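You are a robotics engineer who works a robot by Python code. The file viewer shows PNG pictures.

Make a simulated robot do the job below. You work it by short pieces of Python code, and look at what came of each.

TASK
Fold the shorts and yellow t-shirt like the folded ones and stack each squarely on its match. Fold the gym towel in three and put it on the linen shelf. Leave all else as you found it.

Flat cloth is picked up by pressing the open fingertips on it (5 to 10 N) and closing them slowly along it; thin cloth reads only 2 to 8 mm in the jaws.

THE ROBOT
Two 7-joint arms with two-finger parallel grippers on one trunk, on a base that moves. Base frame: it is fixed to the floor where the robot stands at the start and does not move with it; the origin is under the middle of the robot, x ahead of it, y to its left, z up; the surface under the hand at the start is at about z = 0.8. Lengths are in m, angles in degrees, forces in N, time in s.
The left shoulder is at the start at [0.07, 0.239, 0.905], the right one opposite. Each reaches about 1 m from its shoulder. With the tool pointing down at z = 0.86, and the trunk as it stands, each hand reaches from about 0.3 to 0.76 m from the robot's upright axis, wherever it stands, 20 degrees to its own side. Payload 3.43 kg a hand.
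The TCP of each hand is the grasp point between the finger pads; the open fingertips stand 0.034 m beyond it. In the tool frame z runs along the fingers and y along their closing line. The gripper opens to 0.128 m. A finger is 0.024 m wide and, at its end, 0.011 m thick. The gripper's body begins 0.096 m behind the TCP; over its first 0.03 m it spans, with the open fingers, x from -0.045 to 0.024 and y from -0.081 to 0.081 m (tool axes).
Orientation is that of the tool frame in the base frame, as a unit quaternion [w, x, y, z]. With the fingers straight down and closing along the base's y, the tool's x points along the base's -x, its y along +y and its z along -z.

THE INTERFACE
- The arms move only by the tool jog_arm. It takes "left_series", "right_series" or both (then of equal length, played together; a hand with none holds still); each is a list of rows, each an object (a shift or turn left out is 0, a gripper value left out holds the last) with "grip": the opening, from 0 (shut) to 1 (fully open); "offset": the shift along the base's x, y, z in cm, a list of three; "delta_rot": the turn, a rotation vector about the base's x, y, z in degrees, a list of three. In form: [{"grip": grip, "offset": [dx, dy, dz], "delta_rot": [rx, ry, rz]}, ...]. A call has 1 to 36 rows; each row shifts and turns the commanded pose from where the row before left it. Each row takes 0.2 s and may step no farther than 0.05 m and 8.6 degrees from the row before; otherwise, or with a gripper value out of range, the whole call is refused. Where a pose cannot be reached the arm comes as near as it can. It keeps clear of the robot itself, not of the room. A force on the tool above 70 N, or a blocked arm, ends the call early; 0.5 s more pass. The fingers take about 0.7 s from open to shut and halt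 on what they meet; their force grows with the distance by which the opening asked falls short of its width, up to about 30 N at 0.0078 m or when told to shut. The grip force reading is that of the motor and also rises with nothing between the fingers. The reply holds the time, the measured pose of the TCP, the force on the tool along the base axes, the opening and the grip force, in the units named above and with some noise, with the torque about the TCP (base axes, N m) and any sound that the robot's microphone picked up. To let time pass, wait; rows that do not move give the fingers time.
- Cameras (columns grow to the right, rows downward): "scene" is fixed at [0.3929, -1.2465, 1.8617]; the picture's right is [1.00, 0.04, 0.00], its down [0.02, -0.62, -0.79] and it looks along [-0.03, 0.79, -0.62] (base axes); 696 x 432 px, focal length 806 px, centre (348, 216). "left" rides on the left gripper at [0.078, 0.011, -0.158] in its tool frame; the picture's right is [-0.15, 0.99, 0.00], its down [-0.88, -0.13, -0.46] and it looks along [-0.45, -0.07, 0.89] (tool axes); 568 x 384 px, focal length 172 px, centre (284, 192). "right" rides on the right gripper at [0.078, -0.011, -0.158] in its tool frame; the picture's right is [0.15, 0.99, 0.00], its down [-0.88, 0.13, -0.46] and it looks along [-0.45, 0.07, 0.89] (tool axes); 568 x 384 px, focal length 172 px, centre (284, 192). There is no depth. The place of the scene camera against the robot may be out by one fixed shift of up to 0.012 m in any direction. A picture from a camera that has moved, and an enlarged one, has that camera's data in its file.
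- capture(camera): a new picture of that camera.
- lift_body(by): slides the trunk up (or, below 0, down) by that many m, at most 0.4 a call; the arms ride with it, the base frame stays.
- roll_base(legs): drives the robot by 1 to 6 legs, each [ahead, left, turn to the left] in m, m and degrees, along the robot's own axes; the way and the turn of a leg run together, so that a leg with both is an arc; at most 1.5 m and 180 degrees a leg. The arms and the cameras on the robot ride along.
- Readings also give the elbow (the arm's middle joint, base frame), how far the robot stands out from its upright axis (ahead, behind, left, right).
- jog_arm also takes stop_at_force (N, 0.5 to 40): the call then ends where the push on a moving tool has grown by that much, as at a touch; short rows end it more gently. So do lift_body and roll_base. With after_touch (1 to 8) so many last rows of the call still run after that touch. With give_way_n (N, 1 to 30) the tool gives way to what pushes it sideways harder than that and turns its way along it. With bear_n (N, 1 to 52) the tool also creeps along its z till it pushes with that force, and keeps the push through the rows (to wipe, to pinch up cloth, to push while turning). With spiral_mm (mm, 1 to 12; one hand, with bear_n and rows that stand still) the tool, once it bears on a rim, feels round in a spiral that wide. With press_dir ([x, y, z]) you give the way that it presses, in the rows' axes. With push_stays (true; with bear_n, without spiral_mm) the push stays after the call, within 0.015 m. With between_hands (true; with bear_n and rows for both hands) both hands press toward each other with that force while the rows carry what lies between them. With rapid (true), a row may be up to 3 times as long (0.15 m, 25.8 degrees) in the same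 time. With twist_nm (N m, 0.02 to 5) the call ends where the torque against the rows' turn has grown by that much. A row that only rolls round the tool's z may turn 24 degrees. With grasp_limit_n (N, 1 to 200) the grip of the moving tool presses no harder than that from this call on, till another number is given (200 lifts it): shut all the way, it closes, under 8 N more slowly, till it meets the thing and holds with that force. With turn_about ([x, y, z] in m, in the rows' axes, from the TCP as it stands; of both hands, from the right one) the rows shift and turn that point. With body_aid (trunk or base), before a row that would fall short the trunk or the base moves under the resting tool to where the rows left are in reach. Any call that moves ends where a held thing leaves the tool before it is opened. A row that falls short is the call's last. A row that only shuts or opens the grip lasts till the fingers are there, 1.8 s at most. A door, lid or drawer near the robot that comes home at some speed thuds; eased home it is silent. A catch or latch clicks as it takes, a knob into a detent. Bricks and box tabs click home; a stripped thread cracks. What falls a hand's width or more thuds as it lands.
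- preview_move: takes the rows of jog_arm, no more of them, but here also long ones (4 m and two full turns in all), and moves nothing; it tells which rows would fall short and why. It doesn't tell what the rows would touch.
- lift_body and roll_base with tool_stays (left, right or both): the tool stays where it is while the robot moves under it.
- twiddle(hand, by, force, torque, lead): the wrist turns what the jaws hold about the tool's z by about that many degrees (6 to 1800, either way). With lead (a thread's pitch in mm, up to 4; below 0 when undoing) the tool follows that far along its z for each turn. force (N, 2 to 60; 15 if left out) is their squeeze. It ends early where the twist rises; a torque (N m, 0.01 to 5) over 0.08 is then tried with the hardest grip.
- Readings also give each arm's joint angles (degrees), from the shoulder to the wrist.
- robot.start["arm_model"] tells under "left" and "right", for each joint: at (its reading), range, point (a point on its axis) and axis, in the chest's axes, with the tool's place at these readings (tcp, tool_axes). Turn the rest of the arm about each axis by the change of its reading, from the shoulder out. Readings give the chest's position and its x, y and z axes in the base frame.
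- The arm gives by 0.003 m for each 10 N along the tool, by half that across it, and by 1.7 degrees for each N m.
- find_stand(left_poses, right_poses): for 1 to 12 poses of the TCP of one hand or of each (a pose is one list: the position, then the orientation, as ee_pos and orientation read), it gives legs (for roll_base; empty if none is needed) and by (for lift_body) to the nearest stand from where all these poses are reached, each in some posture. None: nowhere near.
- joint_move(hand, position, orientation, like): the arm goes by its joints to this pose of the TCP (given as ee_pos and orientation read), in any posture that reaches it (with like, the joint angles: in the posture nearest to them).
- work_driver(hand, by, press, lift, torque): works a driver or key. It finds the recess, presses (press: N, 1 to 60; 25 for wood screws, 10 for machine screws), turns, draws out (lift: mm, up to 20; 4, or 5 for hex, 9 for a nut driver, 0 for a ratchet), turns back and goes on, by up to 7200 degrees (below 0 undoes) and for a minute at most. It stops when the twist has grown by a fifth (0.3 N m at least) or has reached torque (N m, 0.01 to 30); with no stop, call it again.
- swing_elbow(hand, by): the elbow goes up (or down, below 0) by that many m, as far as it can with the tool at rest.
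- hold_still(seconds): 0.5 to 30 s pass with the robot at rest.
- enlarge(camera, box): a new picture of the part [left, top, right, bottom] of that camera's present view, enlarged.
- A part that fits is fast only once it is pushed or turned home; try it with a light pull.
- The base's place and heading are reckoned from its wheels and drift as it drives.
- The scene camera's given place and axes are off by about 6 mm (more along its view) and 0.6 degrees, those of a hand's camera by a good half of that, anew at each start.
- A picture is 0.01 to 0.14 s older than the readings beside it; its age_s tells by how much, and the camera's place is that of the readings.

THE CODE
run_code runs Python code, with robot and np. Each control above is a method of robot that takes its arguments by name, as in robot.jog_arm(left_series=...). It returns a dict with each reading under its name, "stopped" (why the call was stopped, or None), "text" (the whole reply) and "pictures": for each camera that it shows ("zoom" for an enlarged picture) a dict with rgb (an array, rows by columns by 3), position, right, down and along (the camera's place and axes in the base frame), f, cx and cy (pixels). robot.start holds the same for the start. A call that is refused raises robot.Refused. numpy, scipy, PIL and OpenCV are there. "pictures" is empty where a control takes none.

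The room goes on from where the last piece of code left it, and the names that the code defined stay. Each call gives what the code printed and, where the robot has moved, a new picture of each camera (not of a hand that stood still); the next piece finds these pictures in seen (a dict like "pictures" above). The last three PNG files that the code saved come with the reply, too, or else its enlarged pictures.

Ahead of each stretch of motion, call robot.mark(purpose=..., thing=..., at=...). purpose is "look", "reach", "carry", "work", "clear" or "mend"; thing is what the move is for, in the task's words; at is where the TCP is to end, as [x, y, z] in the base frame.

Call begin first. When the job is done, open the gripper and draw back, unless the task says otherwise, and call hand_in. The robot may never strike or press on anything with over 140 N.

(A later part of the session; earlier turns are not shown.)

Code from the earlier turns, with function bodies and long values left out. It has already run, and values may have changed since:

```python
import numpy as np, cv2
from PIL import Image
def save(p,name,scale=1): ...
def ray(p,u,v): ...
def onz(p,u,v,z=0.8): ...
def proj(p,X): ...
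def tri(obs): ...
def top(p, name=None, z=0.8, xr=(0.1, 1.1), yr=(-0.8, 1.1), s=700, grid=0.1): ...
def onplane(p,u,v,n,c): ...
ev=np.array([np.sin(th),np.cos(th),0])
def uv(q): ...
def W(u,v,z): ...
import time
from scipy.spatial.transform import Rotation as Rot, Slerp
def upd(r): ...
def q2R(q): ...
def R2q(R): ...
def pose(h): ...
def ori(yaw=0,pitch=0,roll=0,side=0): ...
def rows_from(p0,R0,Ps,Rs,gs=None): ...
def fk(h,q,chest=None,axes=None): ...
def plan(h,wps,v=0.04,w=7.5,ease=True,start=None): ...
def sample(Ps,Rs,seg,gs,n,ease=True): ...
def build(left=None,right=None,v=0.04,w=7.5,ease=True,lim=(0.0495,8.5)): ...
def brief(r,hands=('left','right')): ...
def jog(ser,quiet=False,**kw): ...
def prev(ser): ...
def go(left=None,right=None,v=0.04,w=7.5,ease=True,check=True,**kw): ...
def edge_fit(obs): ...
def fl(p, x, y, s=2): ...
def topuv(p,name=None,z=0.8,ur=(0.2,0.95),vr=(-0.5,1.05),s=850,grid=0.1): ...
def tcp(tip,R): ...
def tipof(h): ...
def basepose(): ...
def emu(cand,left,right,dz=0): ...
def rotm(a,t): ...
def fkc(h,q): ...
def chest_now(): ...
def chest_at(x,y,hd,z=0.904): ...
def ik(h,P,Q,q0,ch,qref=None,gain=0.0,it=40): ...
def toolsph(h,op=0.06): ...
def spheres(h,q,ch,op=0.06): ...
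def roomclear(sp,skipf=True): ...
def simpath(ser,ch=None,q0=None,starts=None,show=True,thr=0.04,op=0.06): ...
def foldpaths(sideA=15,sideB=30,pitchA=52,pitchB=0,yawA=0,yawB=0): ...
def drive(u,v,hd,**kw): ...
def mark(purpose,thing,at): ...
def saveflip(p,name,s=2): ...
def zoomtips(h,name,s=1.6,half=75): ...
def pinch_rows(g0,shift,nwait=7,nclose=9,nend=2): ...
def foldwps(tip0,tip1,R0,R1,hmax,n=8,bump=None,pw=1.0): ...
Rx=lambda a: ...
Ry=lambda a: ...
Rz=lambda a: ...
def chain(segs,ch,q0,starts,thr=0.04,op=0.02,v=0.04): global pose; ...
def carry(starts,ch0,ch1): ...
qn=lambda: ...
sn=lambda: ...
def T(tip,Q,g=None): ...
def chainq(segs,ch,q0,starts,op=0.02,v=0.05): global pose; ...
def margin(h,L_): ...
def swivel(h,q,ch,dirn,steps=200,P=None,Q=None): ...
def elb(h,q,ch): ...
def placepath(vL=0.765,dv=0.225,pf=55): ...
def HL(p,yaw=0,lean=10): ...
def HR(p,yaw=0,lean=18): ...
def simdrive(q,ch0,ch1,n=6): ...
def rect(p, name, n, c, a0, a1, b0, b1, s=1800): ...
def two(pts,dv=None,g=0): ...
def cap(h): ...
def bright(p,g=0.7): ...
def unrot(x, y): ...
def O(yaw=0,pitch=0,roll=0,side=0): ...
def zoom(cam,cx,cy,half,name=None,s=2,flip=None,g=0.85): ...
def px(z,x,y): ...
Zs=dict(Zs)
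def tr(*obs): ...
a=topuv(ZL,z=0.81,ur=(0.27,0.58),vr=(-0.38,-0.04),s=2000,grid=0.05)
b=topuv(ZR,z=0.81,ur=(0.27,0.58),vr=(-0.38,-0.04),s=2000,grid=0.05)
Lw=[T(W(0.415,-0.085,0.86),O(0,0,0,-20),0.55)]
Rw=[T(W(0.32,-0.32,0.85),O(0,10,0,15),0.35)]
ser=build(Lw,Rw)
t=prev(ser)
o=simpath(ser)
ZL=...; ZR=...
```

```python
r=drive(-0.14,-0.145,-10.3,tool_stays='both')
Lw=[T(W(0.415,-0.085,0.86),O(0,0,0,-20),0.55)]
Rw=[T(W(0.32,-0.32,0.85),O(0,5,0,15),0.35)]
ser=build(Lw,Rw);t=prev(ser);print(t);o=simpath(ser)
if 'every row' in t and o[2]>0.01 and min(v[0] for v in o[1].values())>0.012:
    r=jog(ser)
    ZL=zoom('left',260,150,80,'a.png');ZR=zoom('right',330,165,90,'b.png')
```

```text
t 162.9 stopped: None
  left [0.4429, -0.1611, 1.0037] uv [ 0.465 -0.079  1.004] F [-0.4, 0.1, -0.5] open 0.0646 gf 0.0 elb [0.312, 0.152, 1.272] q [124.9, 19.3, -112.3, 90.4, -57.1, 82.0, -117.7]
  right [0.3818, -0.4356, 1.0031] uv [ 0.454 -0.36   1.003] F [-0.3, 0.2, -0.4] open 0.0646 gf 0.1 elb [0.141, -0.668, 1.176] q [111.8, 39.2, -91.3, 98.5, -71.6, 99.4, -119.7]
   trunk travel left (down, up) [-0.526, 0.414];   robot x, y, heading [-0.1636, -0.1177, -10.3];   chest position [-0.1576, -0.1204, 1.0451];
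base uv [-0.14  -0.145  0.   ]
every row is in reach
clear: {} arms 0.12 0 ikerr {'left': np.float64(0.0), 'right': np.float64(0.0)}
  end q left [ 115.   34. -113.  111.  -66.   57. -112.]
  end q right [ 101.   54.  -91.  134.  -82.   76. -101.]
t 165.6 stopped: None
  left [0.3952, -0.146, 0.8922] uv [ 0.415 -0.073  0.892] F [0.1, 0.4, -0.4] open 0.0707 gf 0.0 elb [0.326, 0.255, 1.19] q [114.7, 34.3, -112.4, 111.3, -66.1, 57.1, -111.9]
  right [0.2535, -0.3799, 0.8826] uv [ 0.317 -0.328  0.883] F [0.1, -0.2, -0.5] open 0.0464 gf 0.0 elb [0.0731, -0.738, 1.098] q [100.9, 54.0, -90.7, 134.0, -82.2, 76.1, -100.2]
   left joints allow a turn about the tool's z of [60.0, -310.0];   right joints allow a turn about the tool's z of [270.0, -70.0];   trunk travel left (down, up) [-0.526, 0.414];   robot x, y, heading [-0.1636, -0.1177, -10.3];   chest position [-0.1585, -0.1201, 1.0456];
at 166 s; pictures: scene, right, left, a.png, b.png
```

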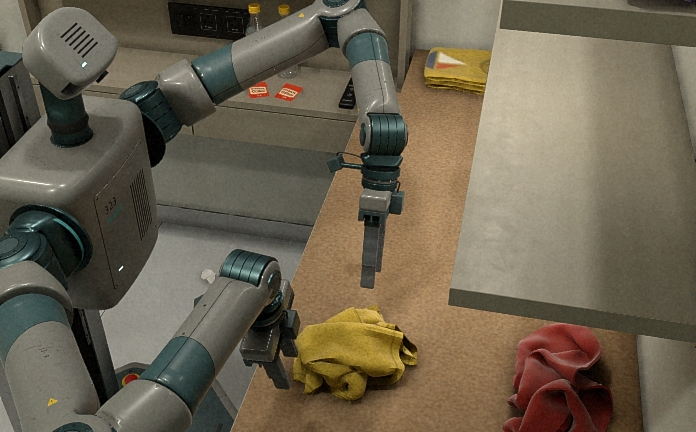

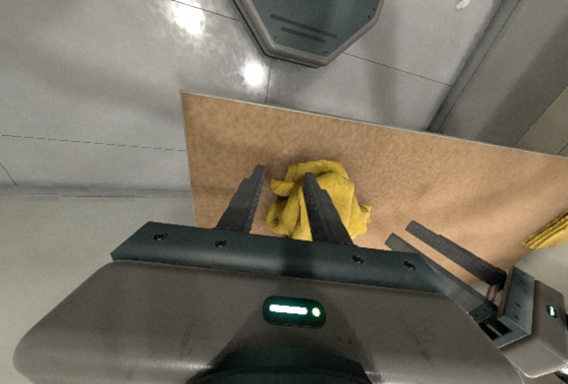

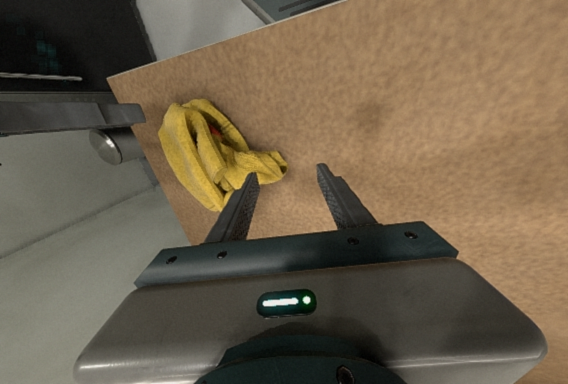

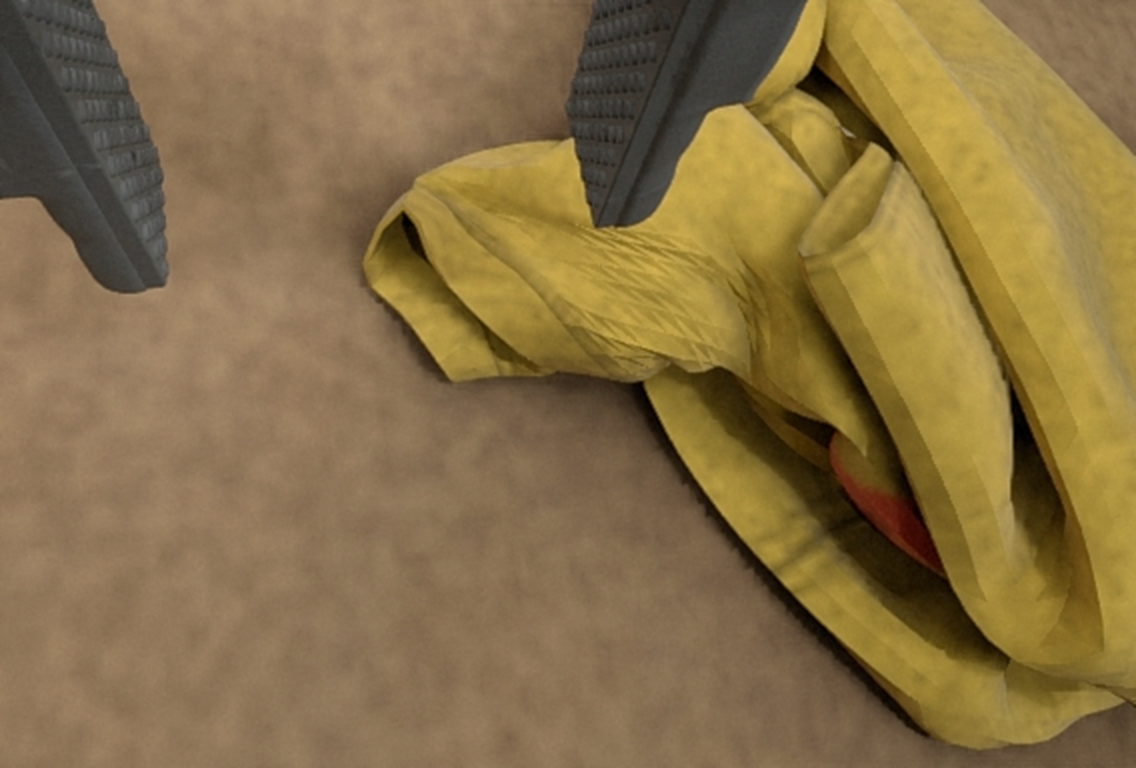

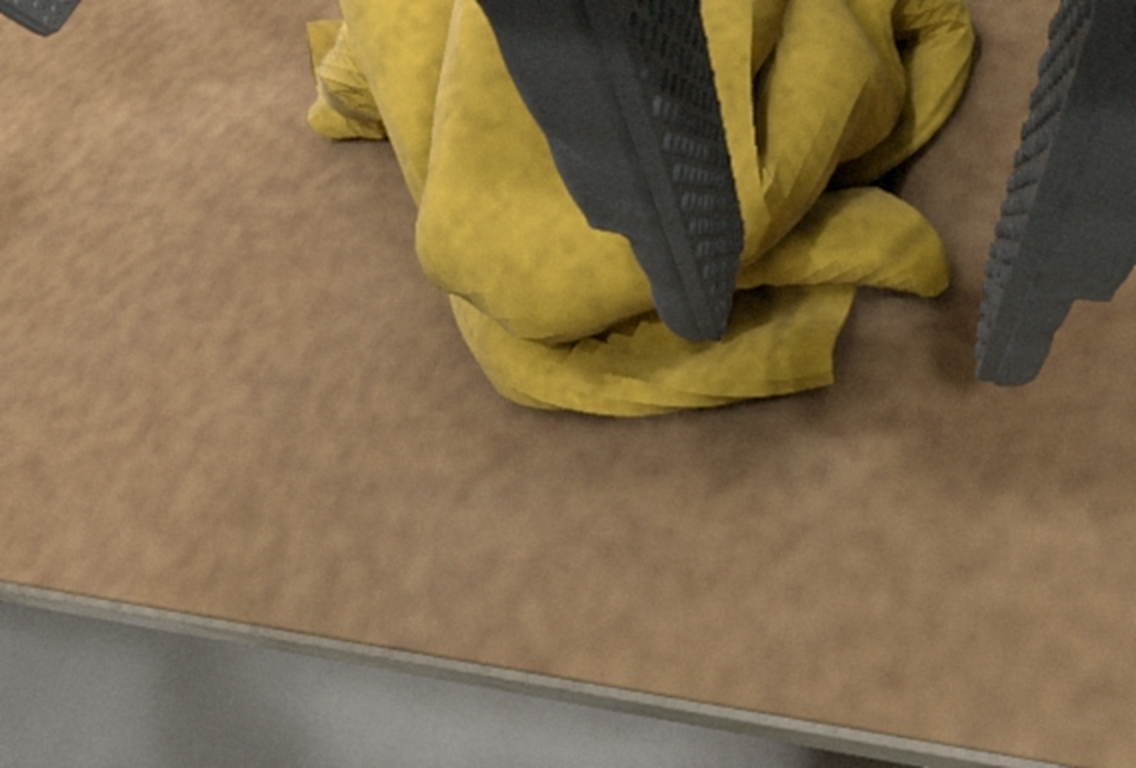

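```python
topuv(ZR,'a.png',z=0.806,ur=(0.27,0.42),vr=(-0.36,-0.18),s=5000,grid=0.02);
print(uv(onz(*px(ZR,832,383),0.804)),uv(onz(*px(ZR,855,290),0.806)),uv(onz(*px(ZR,700,408),0.804)))
```

```text
[ 0.325 -0.302  0.804] [ 0.348 -0.304  0.806] [ 0.316 -0.27   0.804]
at 166 s; pictures: a.png
```

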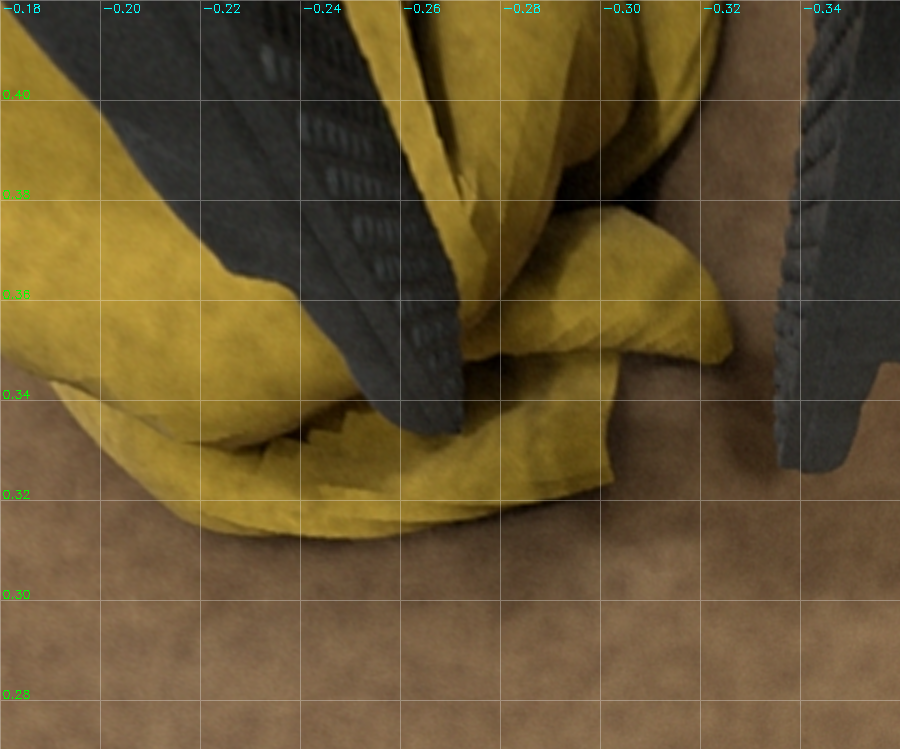

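```python
QR=O(0,6,0,5)
Rw=[T(W(0.326,-0.297,0.825),QR,0.32),T(W(0.329,-0.289,0.811),QR,0.32)]
mark('reach','the yellow t-shirt',Rw[-1][0]-[0,0,0.008])
r=go(None,Rw,v=0.015,quiet=True)
r=jog({'right_series':pinch_rows(0.32,0.008*ev,nwait=5,nclose=7,nend=2)},bear_n=7,press_dir=[0,0,-1])
print(uv(tipof('right')));zoomtips('right','a.png',half=55);
```

```text
t 170.0 stopped: None
  right [0.269, -0.3384, 0.8364] uv [ 0.325 -0.285  0.836] F [-0.4, -2.0, 6.5] open 0.0026 gf 27.1 elb [0.152, -0.682, 1.093] q [98.4, 41.0, -95.2, 133.0, -91.7, 80.7, -88.5]
   right joints allow a turn about the tool's z of [260.0, -80.0];   trunk travel left (down, up) [-0.526, 0.414];   robot x, y, heading [-0.1636, -0.1177, -10.3];   chest position [-0.1586, -0.1198, 1.0456];
[ 0.329 -0.282  0.803]
at 170 s; pictures: scene, right, a.png
```

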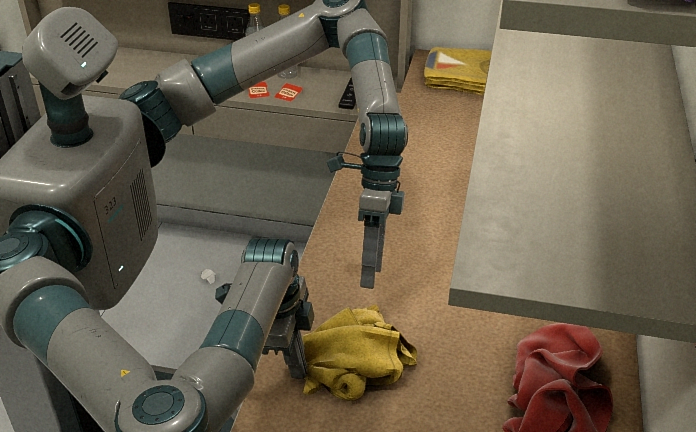

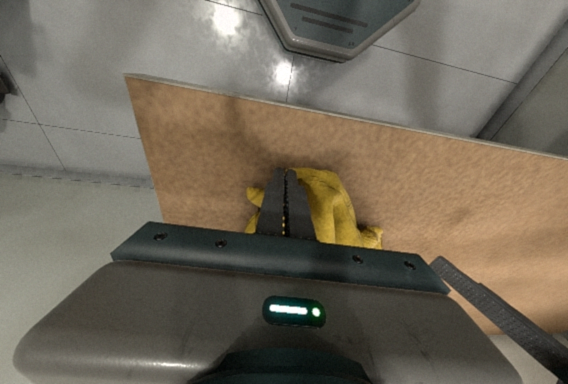

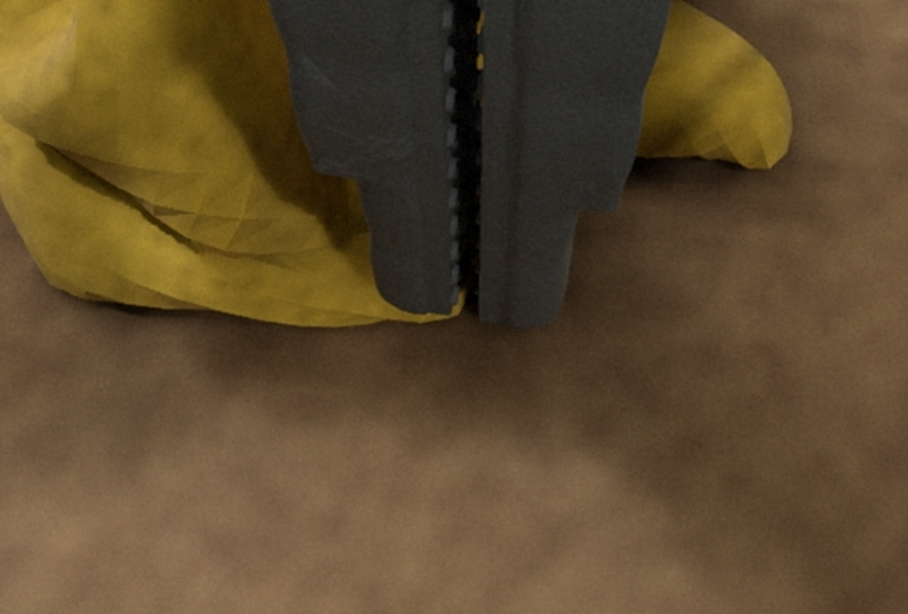

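```python
Rw=[T(W(0.33,-0.29,0.90),O(0,10,0,8),0),T(W(0.38,-0.22,1.12),O(5,30,0,10),0),T(W(0.41,-0.12,1.38),O(15,55,0,10),0)]
Lw=[T(W(0.41,0.0,0.90),O(0,0,0,-30),0.55),T(W(0.40,0.10,0.93),O(0,0,0,-50),0.55),T(W(0.39,0.13,0.95),O(0,0,0,-65),0.55)]
ser=build(Lw,Rw,v=0.035);t=prev(ser);print(t);o=simpath(ser)
if 'every row' in t and o[2]>0.01 and min(v[0] for v in o[1].values())>0.012:
    mark('work','the yellow t-shirt',Rw[-1][0])
    r=jog(ser)
```

```text
every row is in reach
clear: {} arms 0.148 0 ikerr {'left': np.float64(0.0), 'right': np.float64(0.0)}
  end q left [  89.   75.  -86.  102.  -28.   67. -165.]
  end q right [ 137.   21.  -71.   92.  -86.   87. -119.]
t 175.3 stopped: None
  left [0.4118, 0.0882, 0.964] uv [0.389 0.16  0.964] F [0.4, 0.7, -1.8] open 0.0707 gf 0.0 elb [0.16, 0.478, 1.063] q [99.4, 75.4, -98.3, 102.8, -25.4, 65.2, -167.2]
  right [0.3549, -0.1988, 1.3969] uv [ 0.385 -0.132  1.397] F [0.6, -1.5, -3.3] open 0.0026 gf 26.3 elb [0.104, -0.538, 1.356] q [137.7, 21.0, -70.4, 91.7, -86.4, 87.2, -118.8]
   left joints allow a turn about the tool's z of [0.0, -350.0];   right joints allow a turn about the tool's z of [290.0, -50.0];   trunk travel left (down, up) [-0.526, 0.414];   robot x, y, heading [-0.1636, -0.1177, -10.3];   chest position [-0.1588, -0.1179, 1.0444];
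at 175 s; pictures: scene, right, left
```

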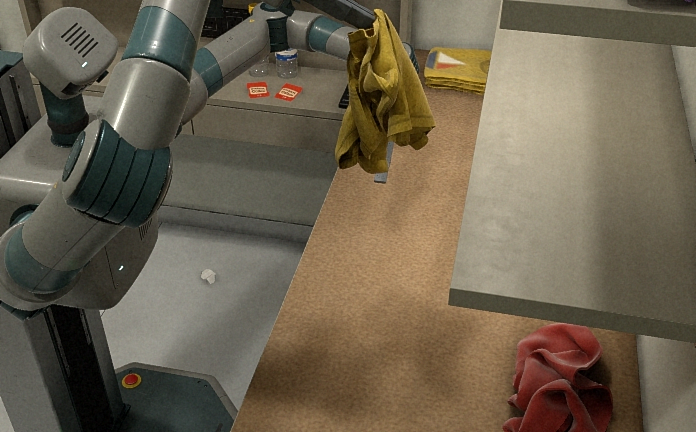

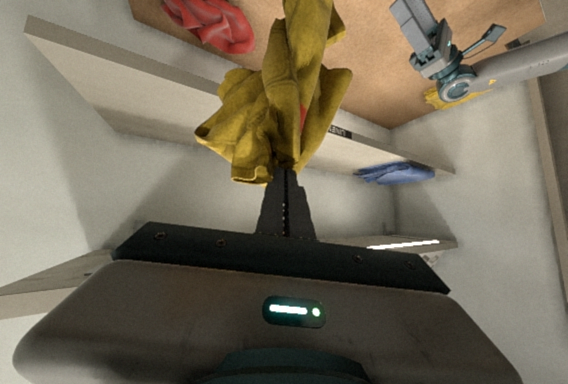

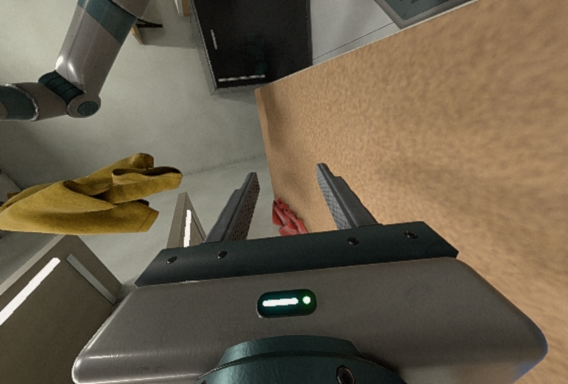

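```python
ZS=zoom('scene',385,88,140,'a.png');ZR=zoom('right',275,100,148,'b.png');ZL=zoom('left',105,190,105)
Image.fromarray(np.rot90(bright(ZL)['rgb'],-1)).resize((768,1136),Image.LANCZOS).save('c.png')
```

```text
at 177 s; pictures: a.png, b.png, c.png
```

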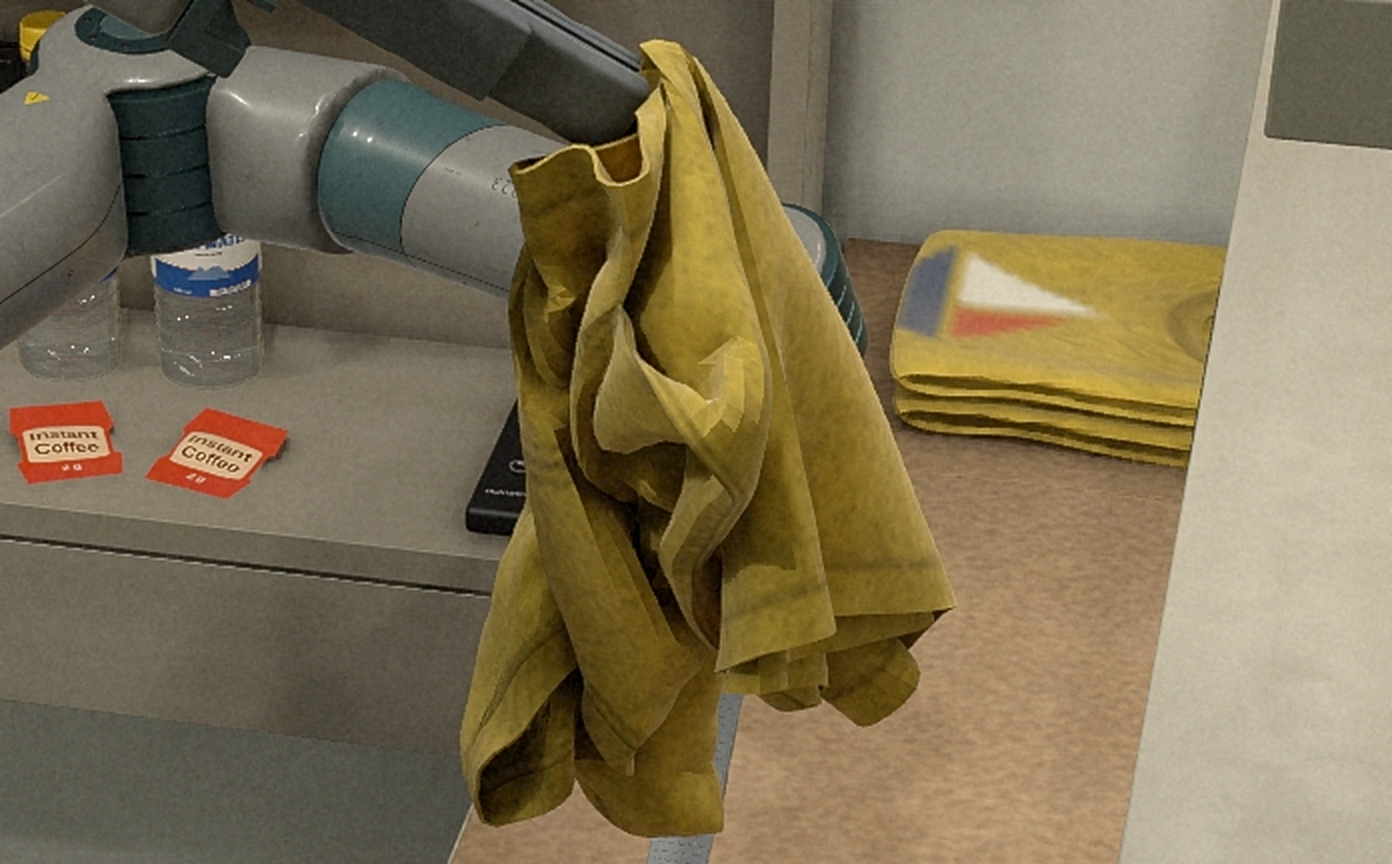

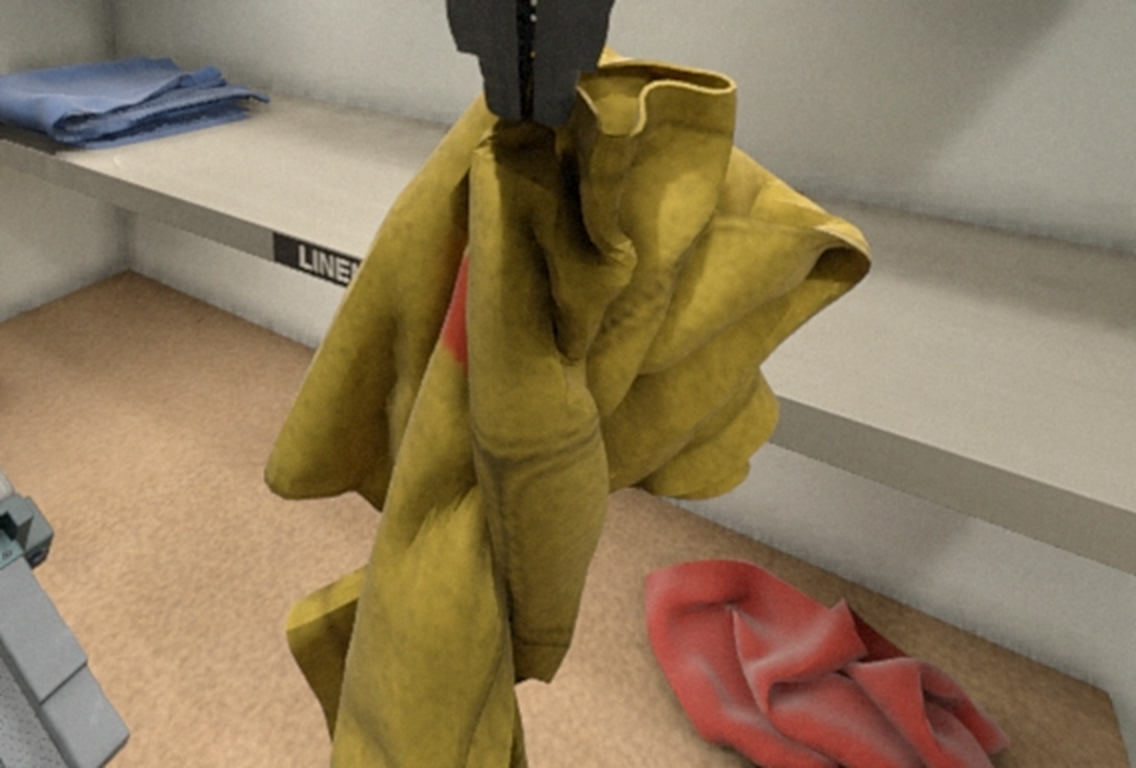

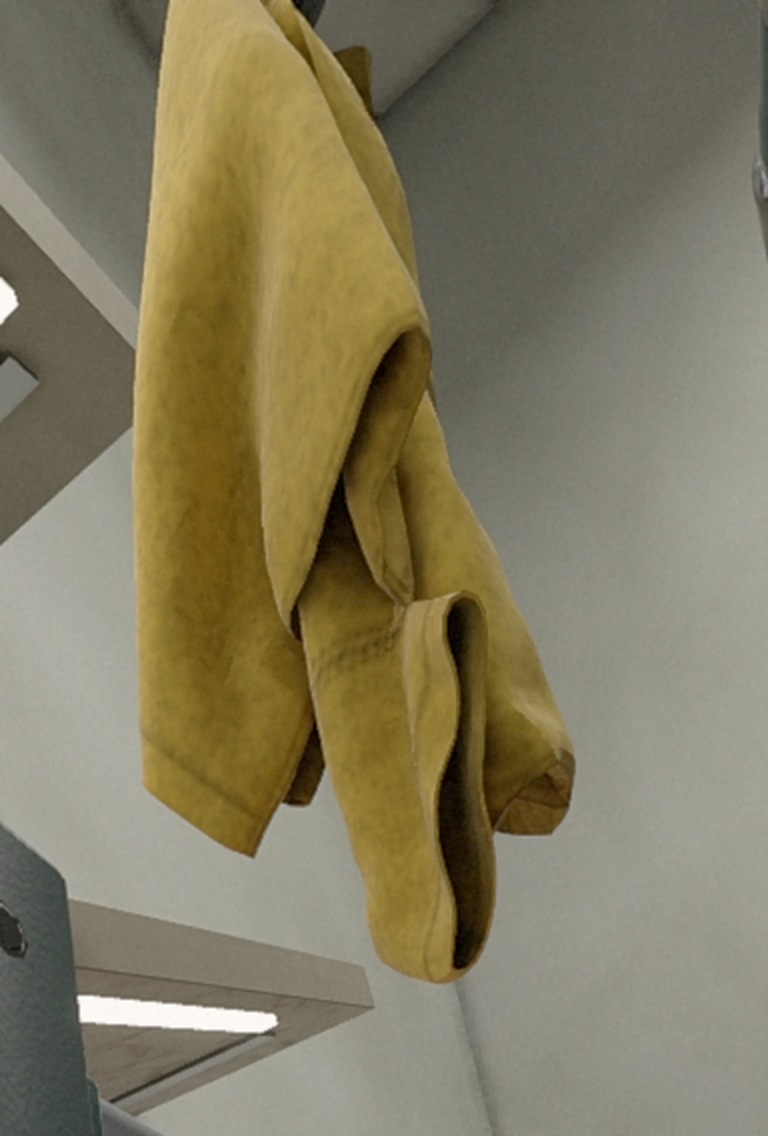

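```python
def cw(z,X,Y): return (z,Y/2,384-X/2)
def epi(oa,zb,name,rng=(0.1,0.6),img=None):
    pass
for a in [(450,978),(400,965),(375,935),(490,900),(465,597),(540,832),(572,760),(253,855),(143,780)]:
    best=[]
    for b in [(722,830),(650,836),(590,790),(480,820),(570,790),(465,750),(630,773),(865,725),(955,605),(720,690),(718,668)]:
        X,res=tri([cw(ZL,*a),px(ZS,*b)]);best.append((round(float(res[0]),4),b,np.round(uv(X),3)))
    best.sort(key=lambda x:x[0]);print(a,best[:3])
print(uv(ZL['position']))
```

```text
(450, 978) [(0.0001, (630, 773), array([ 0.395, -0.006,  1.076])), (0.0016, (650, 836), array([ 0.41 , -0.057,  1.086])), (0.0074, (590, 790), array([ 0.39 , -0.018,  1.077]))]
(400, 965) [(0.0047, (722, 830), array([ 0.434, -0.072,  1.101])), (0.0071, (650, 836), array([ 0.42 , -0.065,  1.095])), (0.0076, (630, 773), array([ 0.403, -0.013,  1.085]))]
(375, 935) [(0.0, (722, 830), array([ 0.441, -0.091,  1.116])), (0.0083, (720, 690), array([0.414, 0.02 , 1.093])), (0.0095, (718, 668), array([0.409, 0.039, 1.089]))]
(490, 900) [(0.0011, (590, 790), array([ 0.39 , -0.057,  1.102])), (0.0023, (570, 790), array([ 0.386, -0.058,  1.102])), (0.0079, (630, 773), array([ 0.394, -0.043,  1.1  ]))]
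(465, 597) [(0.0, (480, 820), array([ 0.434, -0.407,  1.332])), (0.0042, (465, 750), array([ 0.418, -0.338,  1.302])), (0.0097, (570, 790), array([ 0.435, -0.356,  1.309]))]
(540, 832) [(0.005, (480, 820), array([ 0.373, -0.125,  1.132])), (0.0085, (570, 790), array([ 0.38 , -0.083,  1.119])), (0.0098, (465, 750), array([ 0.36 , -0.067,  1.118]))]
(572, 760) [(0.0008, (465, 750), array([ 0.358, -0.097,  1.139])), (0.0053, (480, 820), array([ 0.37 , -0.155,  1.155])), (0.0174, (570, 790), array([ 0.377, -0.105,  1.138]))]
(253, 855) [(0.0027, (865, 725), array([ 0.485, -0.095,  1.164])), (0.0086, (718, 668), array([0.427, 0.019, 1.115])), (0.0109, (720, 690), array([0.432, 0.001, 1.12 ]))]
(143, 780) [(0.0032, (955, 605), array([ 0.509, -0.073,  1.197])), (0.0201, (865, 725), array([ 0.493, -0.071,  1.172])), (0.0242, (718, 668), array([0.427, 0.052, 1.113]))]
[0.312 0.309 1.02 ]
at 177 s; pictures: none, as the robot has not moved
```

```python
def SL(side=-85,yaw=0): return Rz(-10.3+yaw)*Rx(side)*ori(90)
def SR(side=85,yaw=0): return Rz(-10.3+yaw)*Rx(side)*ori(-90)
Lw=[T(W(0.40,0.03,1.105),SL(-85,15),0.5)]
ser=build(Lw,None);t=prev(ser);print(t);o=simpath(ser)
if 'every row' in t and o[2]>0.01 and min(v[0] for v in o[1].values())>0.012:
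    mark('reach','the yellow t-shirt',Lw[-1][0]-0.1*ev)
    r=jog(ser)
    ZL2=zoom('left',284,110,150,'a.png')
```

```text
every row is in reach
clear: {} arms 0.286 13 ikerr {'left': np.float64(0.0)}
  end q left [ 117.   74. -108.  119.   -5.   32.  -75.]
t 180.1 stopped: None
  left [0.3967, -0.0074, 1.1082] uv [0.392 0.064 1.108] F [0.5, 0.7, -1.9] open 0.0646 gf 0.0 elb [0.152, 0.479, 1.1] q [116.5, 75.0, -107.0, 119.5, -6.2, 32.3, -74.4]
   left joints allow a turn about the tool's z of [150.0, -270.0];   trunk travel left (down, up) [-0.526, 0.414];   robot x, y, heading [-0.1636, -0.1177, -10.3];   chest position [-0.1589, -0.118, 1.0458];
at 180 s; pictures: scene, left, a.png
```

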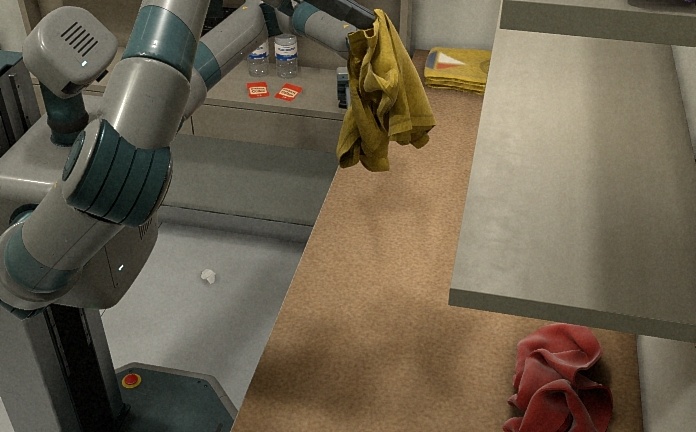

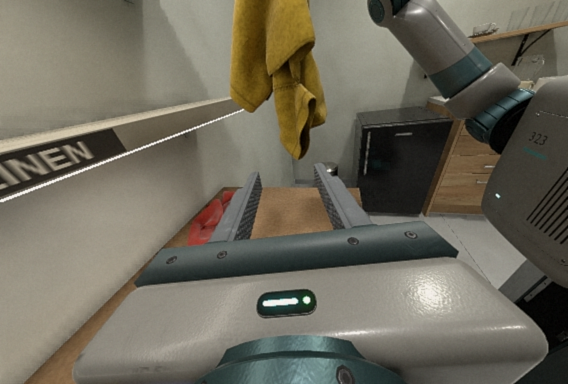

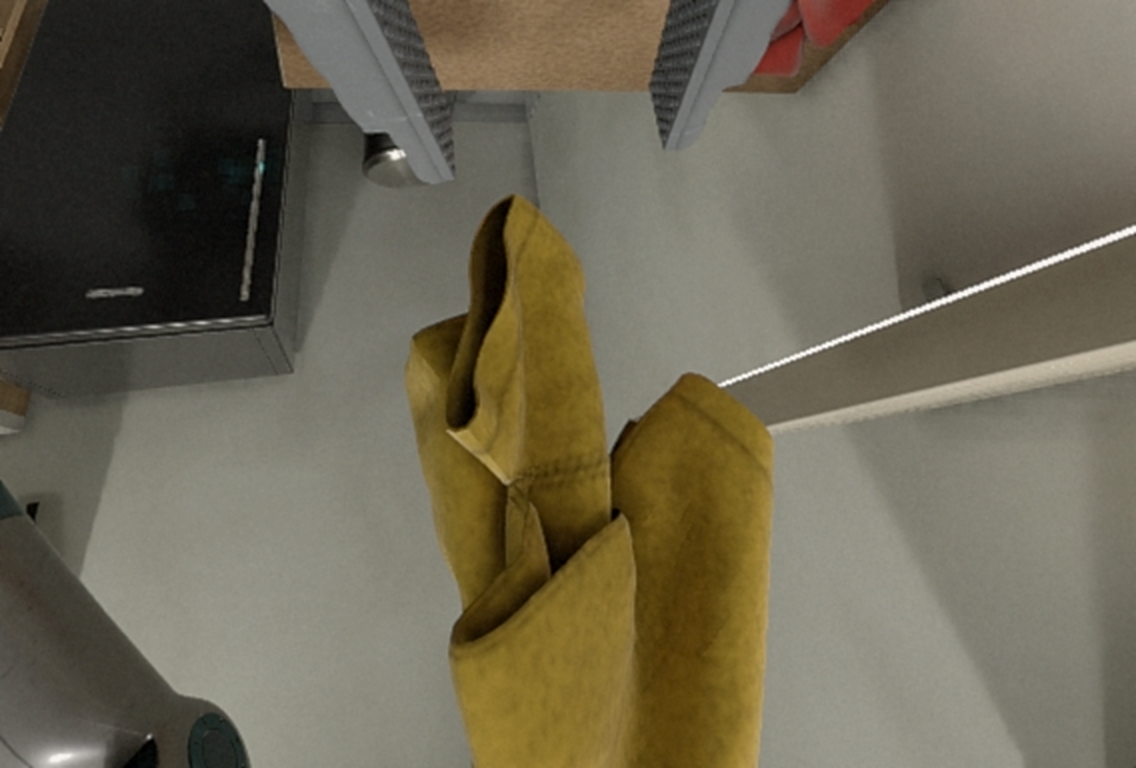

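```python
for nm,a,b in [('low corner',(455,972),(515,197)),('upper corner',(465,595),(448,430)),('armpit',(408,603),(510,484)),('fold',(375,935),(583,275)),('seamL',(318,680),(608,468))]:
    X,res=tri([cw(ZL,*a),px(ZL2,*b)]);print(nm,uv(X),np.round(res,4))
X,res=tri([cw(ZL,455,975),px(ZL2,515,196),px(ZS,650,836)]);print(uv(X),res)
X,res=tri([cw(ZL,375,935),px(ZL2,583,275),px(ZS,722,830)]);print(uv(X),res)
```

```text
low corner [ 0.405 -0.063  1.088] [0.003 0.003]
upper corner [ 0.37  -0.05   1.177] [0.003 0.003]
armpit [ 0.394 -0.078  1.196] [0.002 0.002]
fold [ 0.44  -0.094  1.117] [0.002 0.002]
seamL [ 0.435 -0.089  1.197] [0.001 0.001]
[ 0.407 -0.061  1.088] [np.float64(0.0011981102802001895), np.float64(0.00515480628821003), np.float64(0.005062659914868607)]
[ 0.441 -0.093  1.117] [np.float64(0.0016074288396783548), np.float64(0.0028074548397315972), np.float64(0.0013345441550520769)]
at 180 s; pictures: none, as the robot has not moved
```

```python
Q=SL(-85,35)
Lw=[T(W(0.388,-0.028,1.108),Q,0.5),T(W(0.424,-0.083,1.104),Q,0.5)]
mark('reach','the yellow t-shirt',Lw[-1][0])
r=go(Lw,None,v=0.022,quiet=True)
r=jog({'left_series':[{'grip':0.3},{'grip':0.15},{'grip':0.0},{'grip':0.0}]})
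ZL2=zoom('left',284,140,90,'a.png',flip=False)
```

```text
t 188.5 stopped: None
  left [0.3874, -0.1278, 1.1071] uv [ 0.404 -0.056  1.107] F [1.4, 1.1, -1.1] open 0.0029 gf 11.4 elb [0.206, 0.401, 1.221] q [136.1, 55.5, -130.0, 137.9, -18.7, -19.7, -51.0]
   left joints allow a turn about the tool's z of [150.0, -350.0];   trunk travel left (down, up) [-0.526, 0.414];   robot x, y, heading [-0.1636, -0.1177, -10.3];   chest position [-0.1589, -0.1185, 1.0456];
at 189 s; pictures: scene, left, a.png
```

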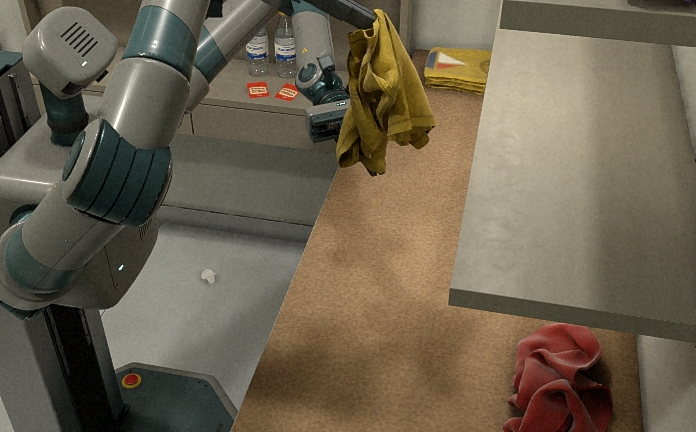

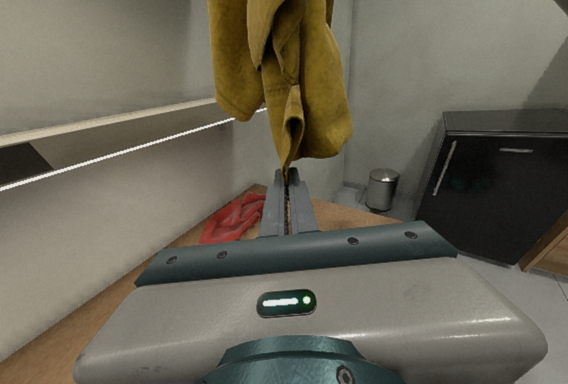

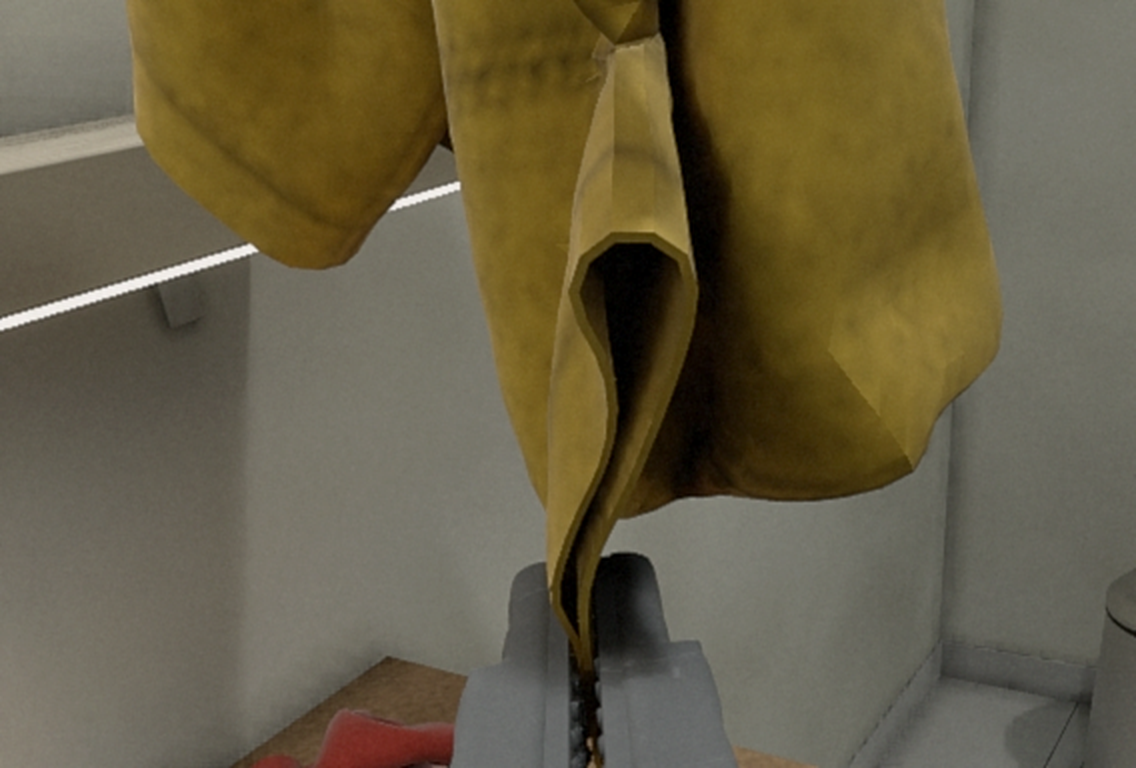

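```python
def roll(Q,a): return Q*Rot.from_euler('z',a,degrees=True)
for sg in(1,-1):
    Lw=[T(W(0.41,0.0,1.17),roll(SL(-85,35),sg*50),0),T(W(0.40,0.07,1.28),roll(SL(-85,40),sg*115),0),T(W(0.40,0.10,1.40),roll(SL(-85,45),sg*180),0)]
    Rw=[T(W(0.41,-0.13,1.36),O(15,55,0,10),0),T(W(0.41,-0.14,1.33),O(15,55,0,10),0),T(W(0.41,-0.15,1.30),O(15,55,0,10),0)]
    ser=build(Lw,Rw,v=0.035);t=prev(ser);print(sg,t);o=simpath(ser);print(margin('left',o[0]['left']),elb('left',o[0]['left'][-1][0],chest_now()))
```

```text
1 every row is in reach
clear: {} arms 0.155 13 ikerr {'left': np.float64(0.0), 'right': np.float64(0.0)}
  end q left [ 136.   68.  -81.  108.  -66.   47. -167.]
  end q right [ 132.   29.  -72.  107.  -90.   84. -112.]
(5, 7) [0.06  0.48  1.188]
-1 every row is in reach
clear: {} arms 0.154 10 ikerr {'left': np.float64(0.017), 'right': np.float64(0.0)}
  end q left [ 170.   64. -127.  107.  -41.   33.  172.]
  end q right [ 132.   29.  -72.  107.  -90.   84. -112.]
(0, 1) [-0.013  0.47   1.249]
at 189 s; pictures: scene
```

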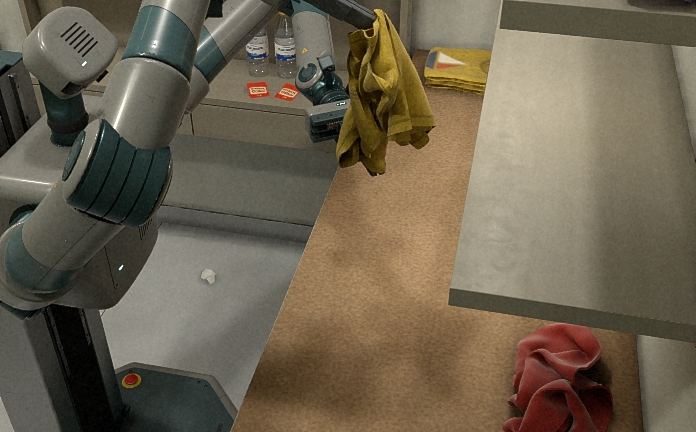

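```python
Lw=[T(W(0.41,0.0,1.17),roll(SL(-85,35),45),0),T(W(0.40,0.07,1.28),roll(SL(-85,40),105),0),T(W(0.40,0.10,1.42),roll(SL(-82,42),165),0)]
Rw=[T(W(0.41,-0.13,1.35),O(15,55,0,10),0),T(W(0.41,-0.13,1.29),O(15,50,0,10),0),T(W(0.41,-0.12,1.20),O(15,40,0,20),0)]
mark('work','the yellow t-shirt',Lw[-1][0])
r=go(Lw,Rw,v=0.035)
ZS=zoom('scene',385,110,170,'a.png')
```

```text
t 193.7 stopped: None
  left [0.3939, 0.0555, 1.4238] uv [0.378 0.125 1.424] F [1.1, -1.4, -2.5] open 0.0029 gf 11.4 elb [0.133, 0.451, 1.22] q [146.4, 65.1, -91.0, 101.0, -54.6, 49.9, -161.2]
  right [0.3623, -0.2041, 1.2247] uv [ 0.393 -0.136  1.225] F [-1.2, 1.2, -0.1] open 0.0026 gf 26.0 elb [0.153, -0.6, 1.26] q [121.6, 28.3, -70.7, 108.1, -81.6, 78.7, -113.1]
   left joints allow a turn about the tool's z of [10.0, -340.0];   right joints allow a turn about the tool's z of [290.0, -60.0];   trunk travel left (down, up) [-0.526, 0.414];   robot x, y, heading [-0.1636, -0.1177, -10.3];   chest position [-0.1588, -0.1181, 1.0446];
at 194 s; pictures: scene, right, left, a.png
```

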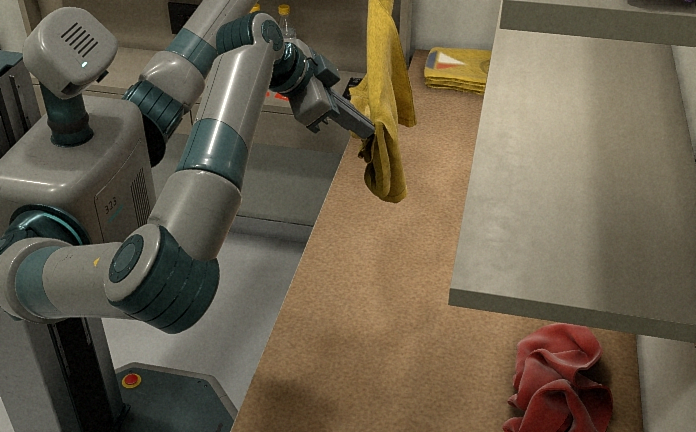

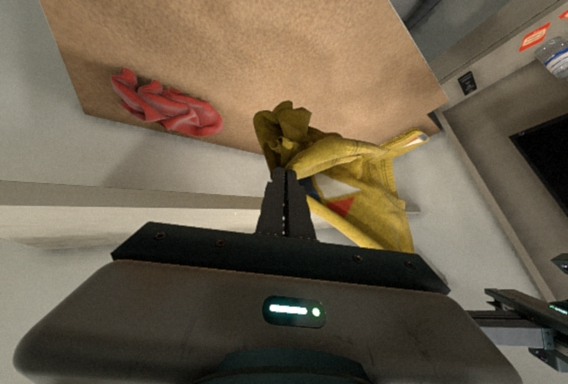

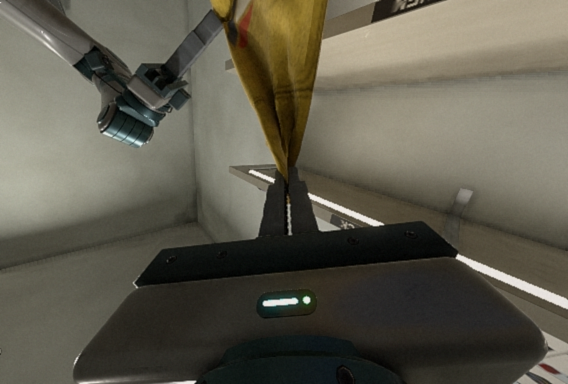

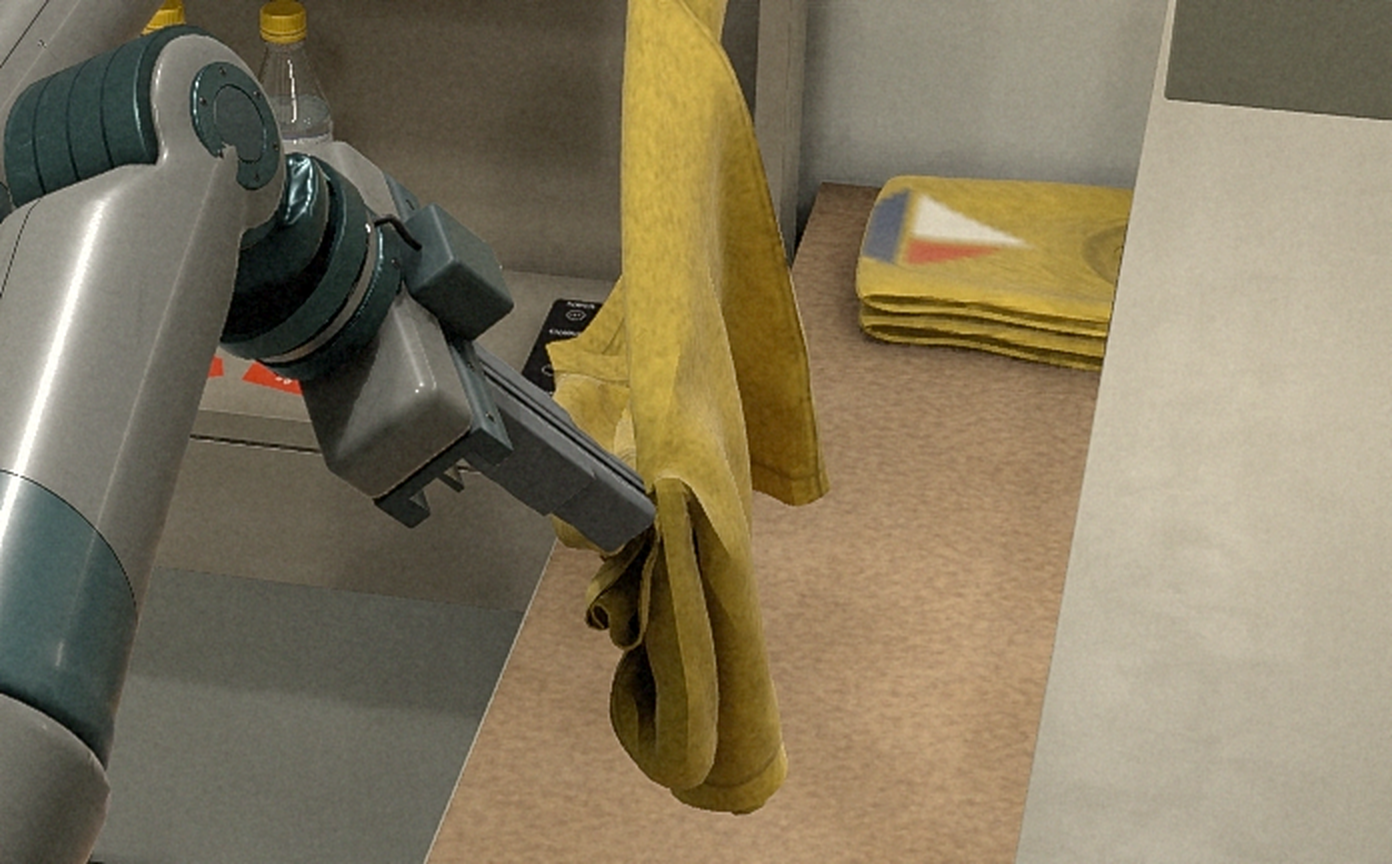

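```python
Rw=[T(W(0.41,-0.08,1.16),O(15,35,0,25),0),T(W(0.405,-0.08,1.14),O(15,33,0,28),0.4),T(W(0.38,-0.15,1.05),Rz(-10.3)*Rx(50)*ori(-45),0.5),T(W(0.36,-0.10,0.95),SR(70,-15),0.5)]
ser=build(None,Rw,v=0.03);t=prev(ser);print(t);o=simpath(ser)
if 'every row' in t and o[2]>0.01 and min(v[0] for v in o[1].values())>0.012:
    mark('reach','the yellow t-shirt',Rw[-1][0]+0.15*ev)
    r=jog(ser)
    time.sleep(1.5)
    ZS=zoom('scene',385,110,170,'a.png');ZR=zoom('right',284,110,160,'b.png',flip=False)
```

```text
every row is in reach
clear: {} arms 0.194 1 ikerr {'right': np.float64(0.0)}
  end q right [  86.   48.  -86.  135. -117.   26.   28.]
t 202.6 stopped: None
  right [0.3217, -0.1928, 0.9613] uv [ 0.351 -0.132  0.961] F [-2.0, -1.9, -3.9] open 0.064 gf 0.1 elb [0.116, -0.713, 1.026] q [85.5, 47.6, -85.0, 134.9, -116.3, 26.2, 26.9]
   right joints allow a turn about the tool's z of [160.0, -250.0];   trunk travel left (down, up) [-0.526, 0.414];   robot x, y, heading [-0.1636, -0.1177, -10.3];   chest position [-0.1591, -0.1187, 1.0476];
at 205 s; pictures: scene, right, a.png, b.png
```

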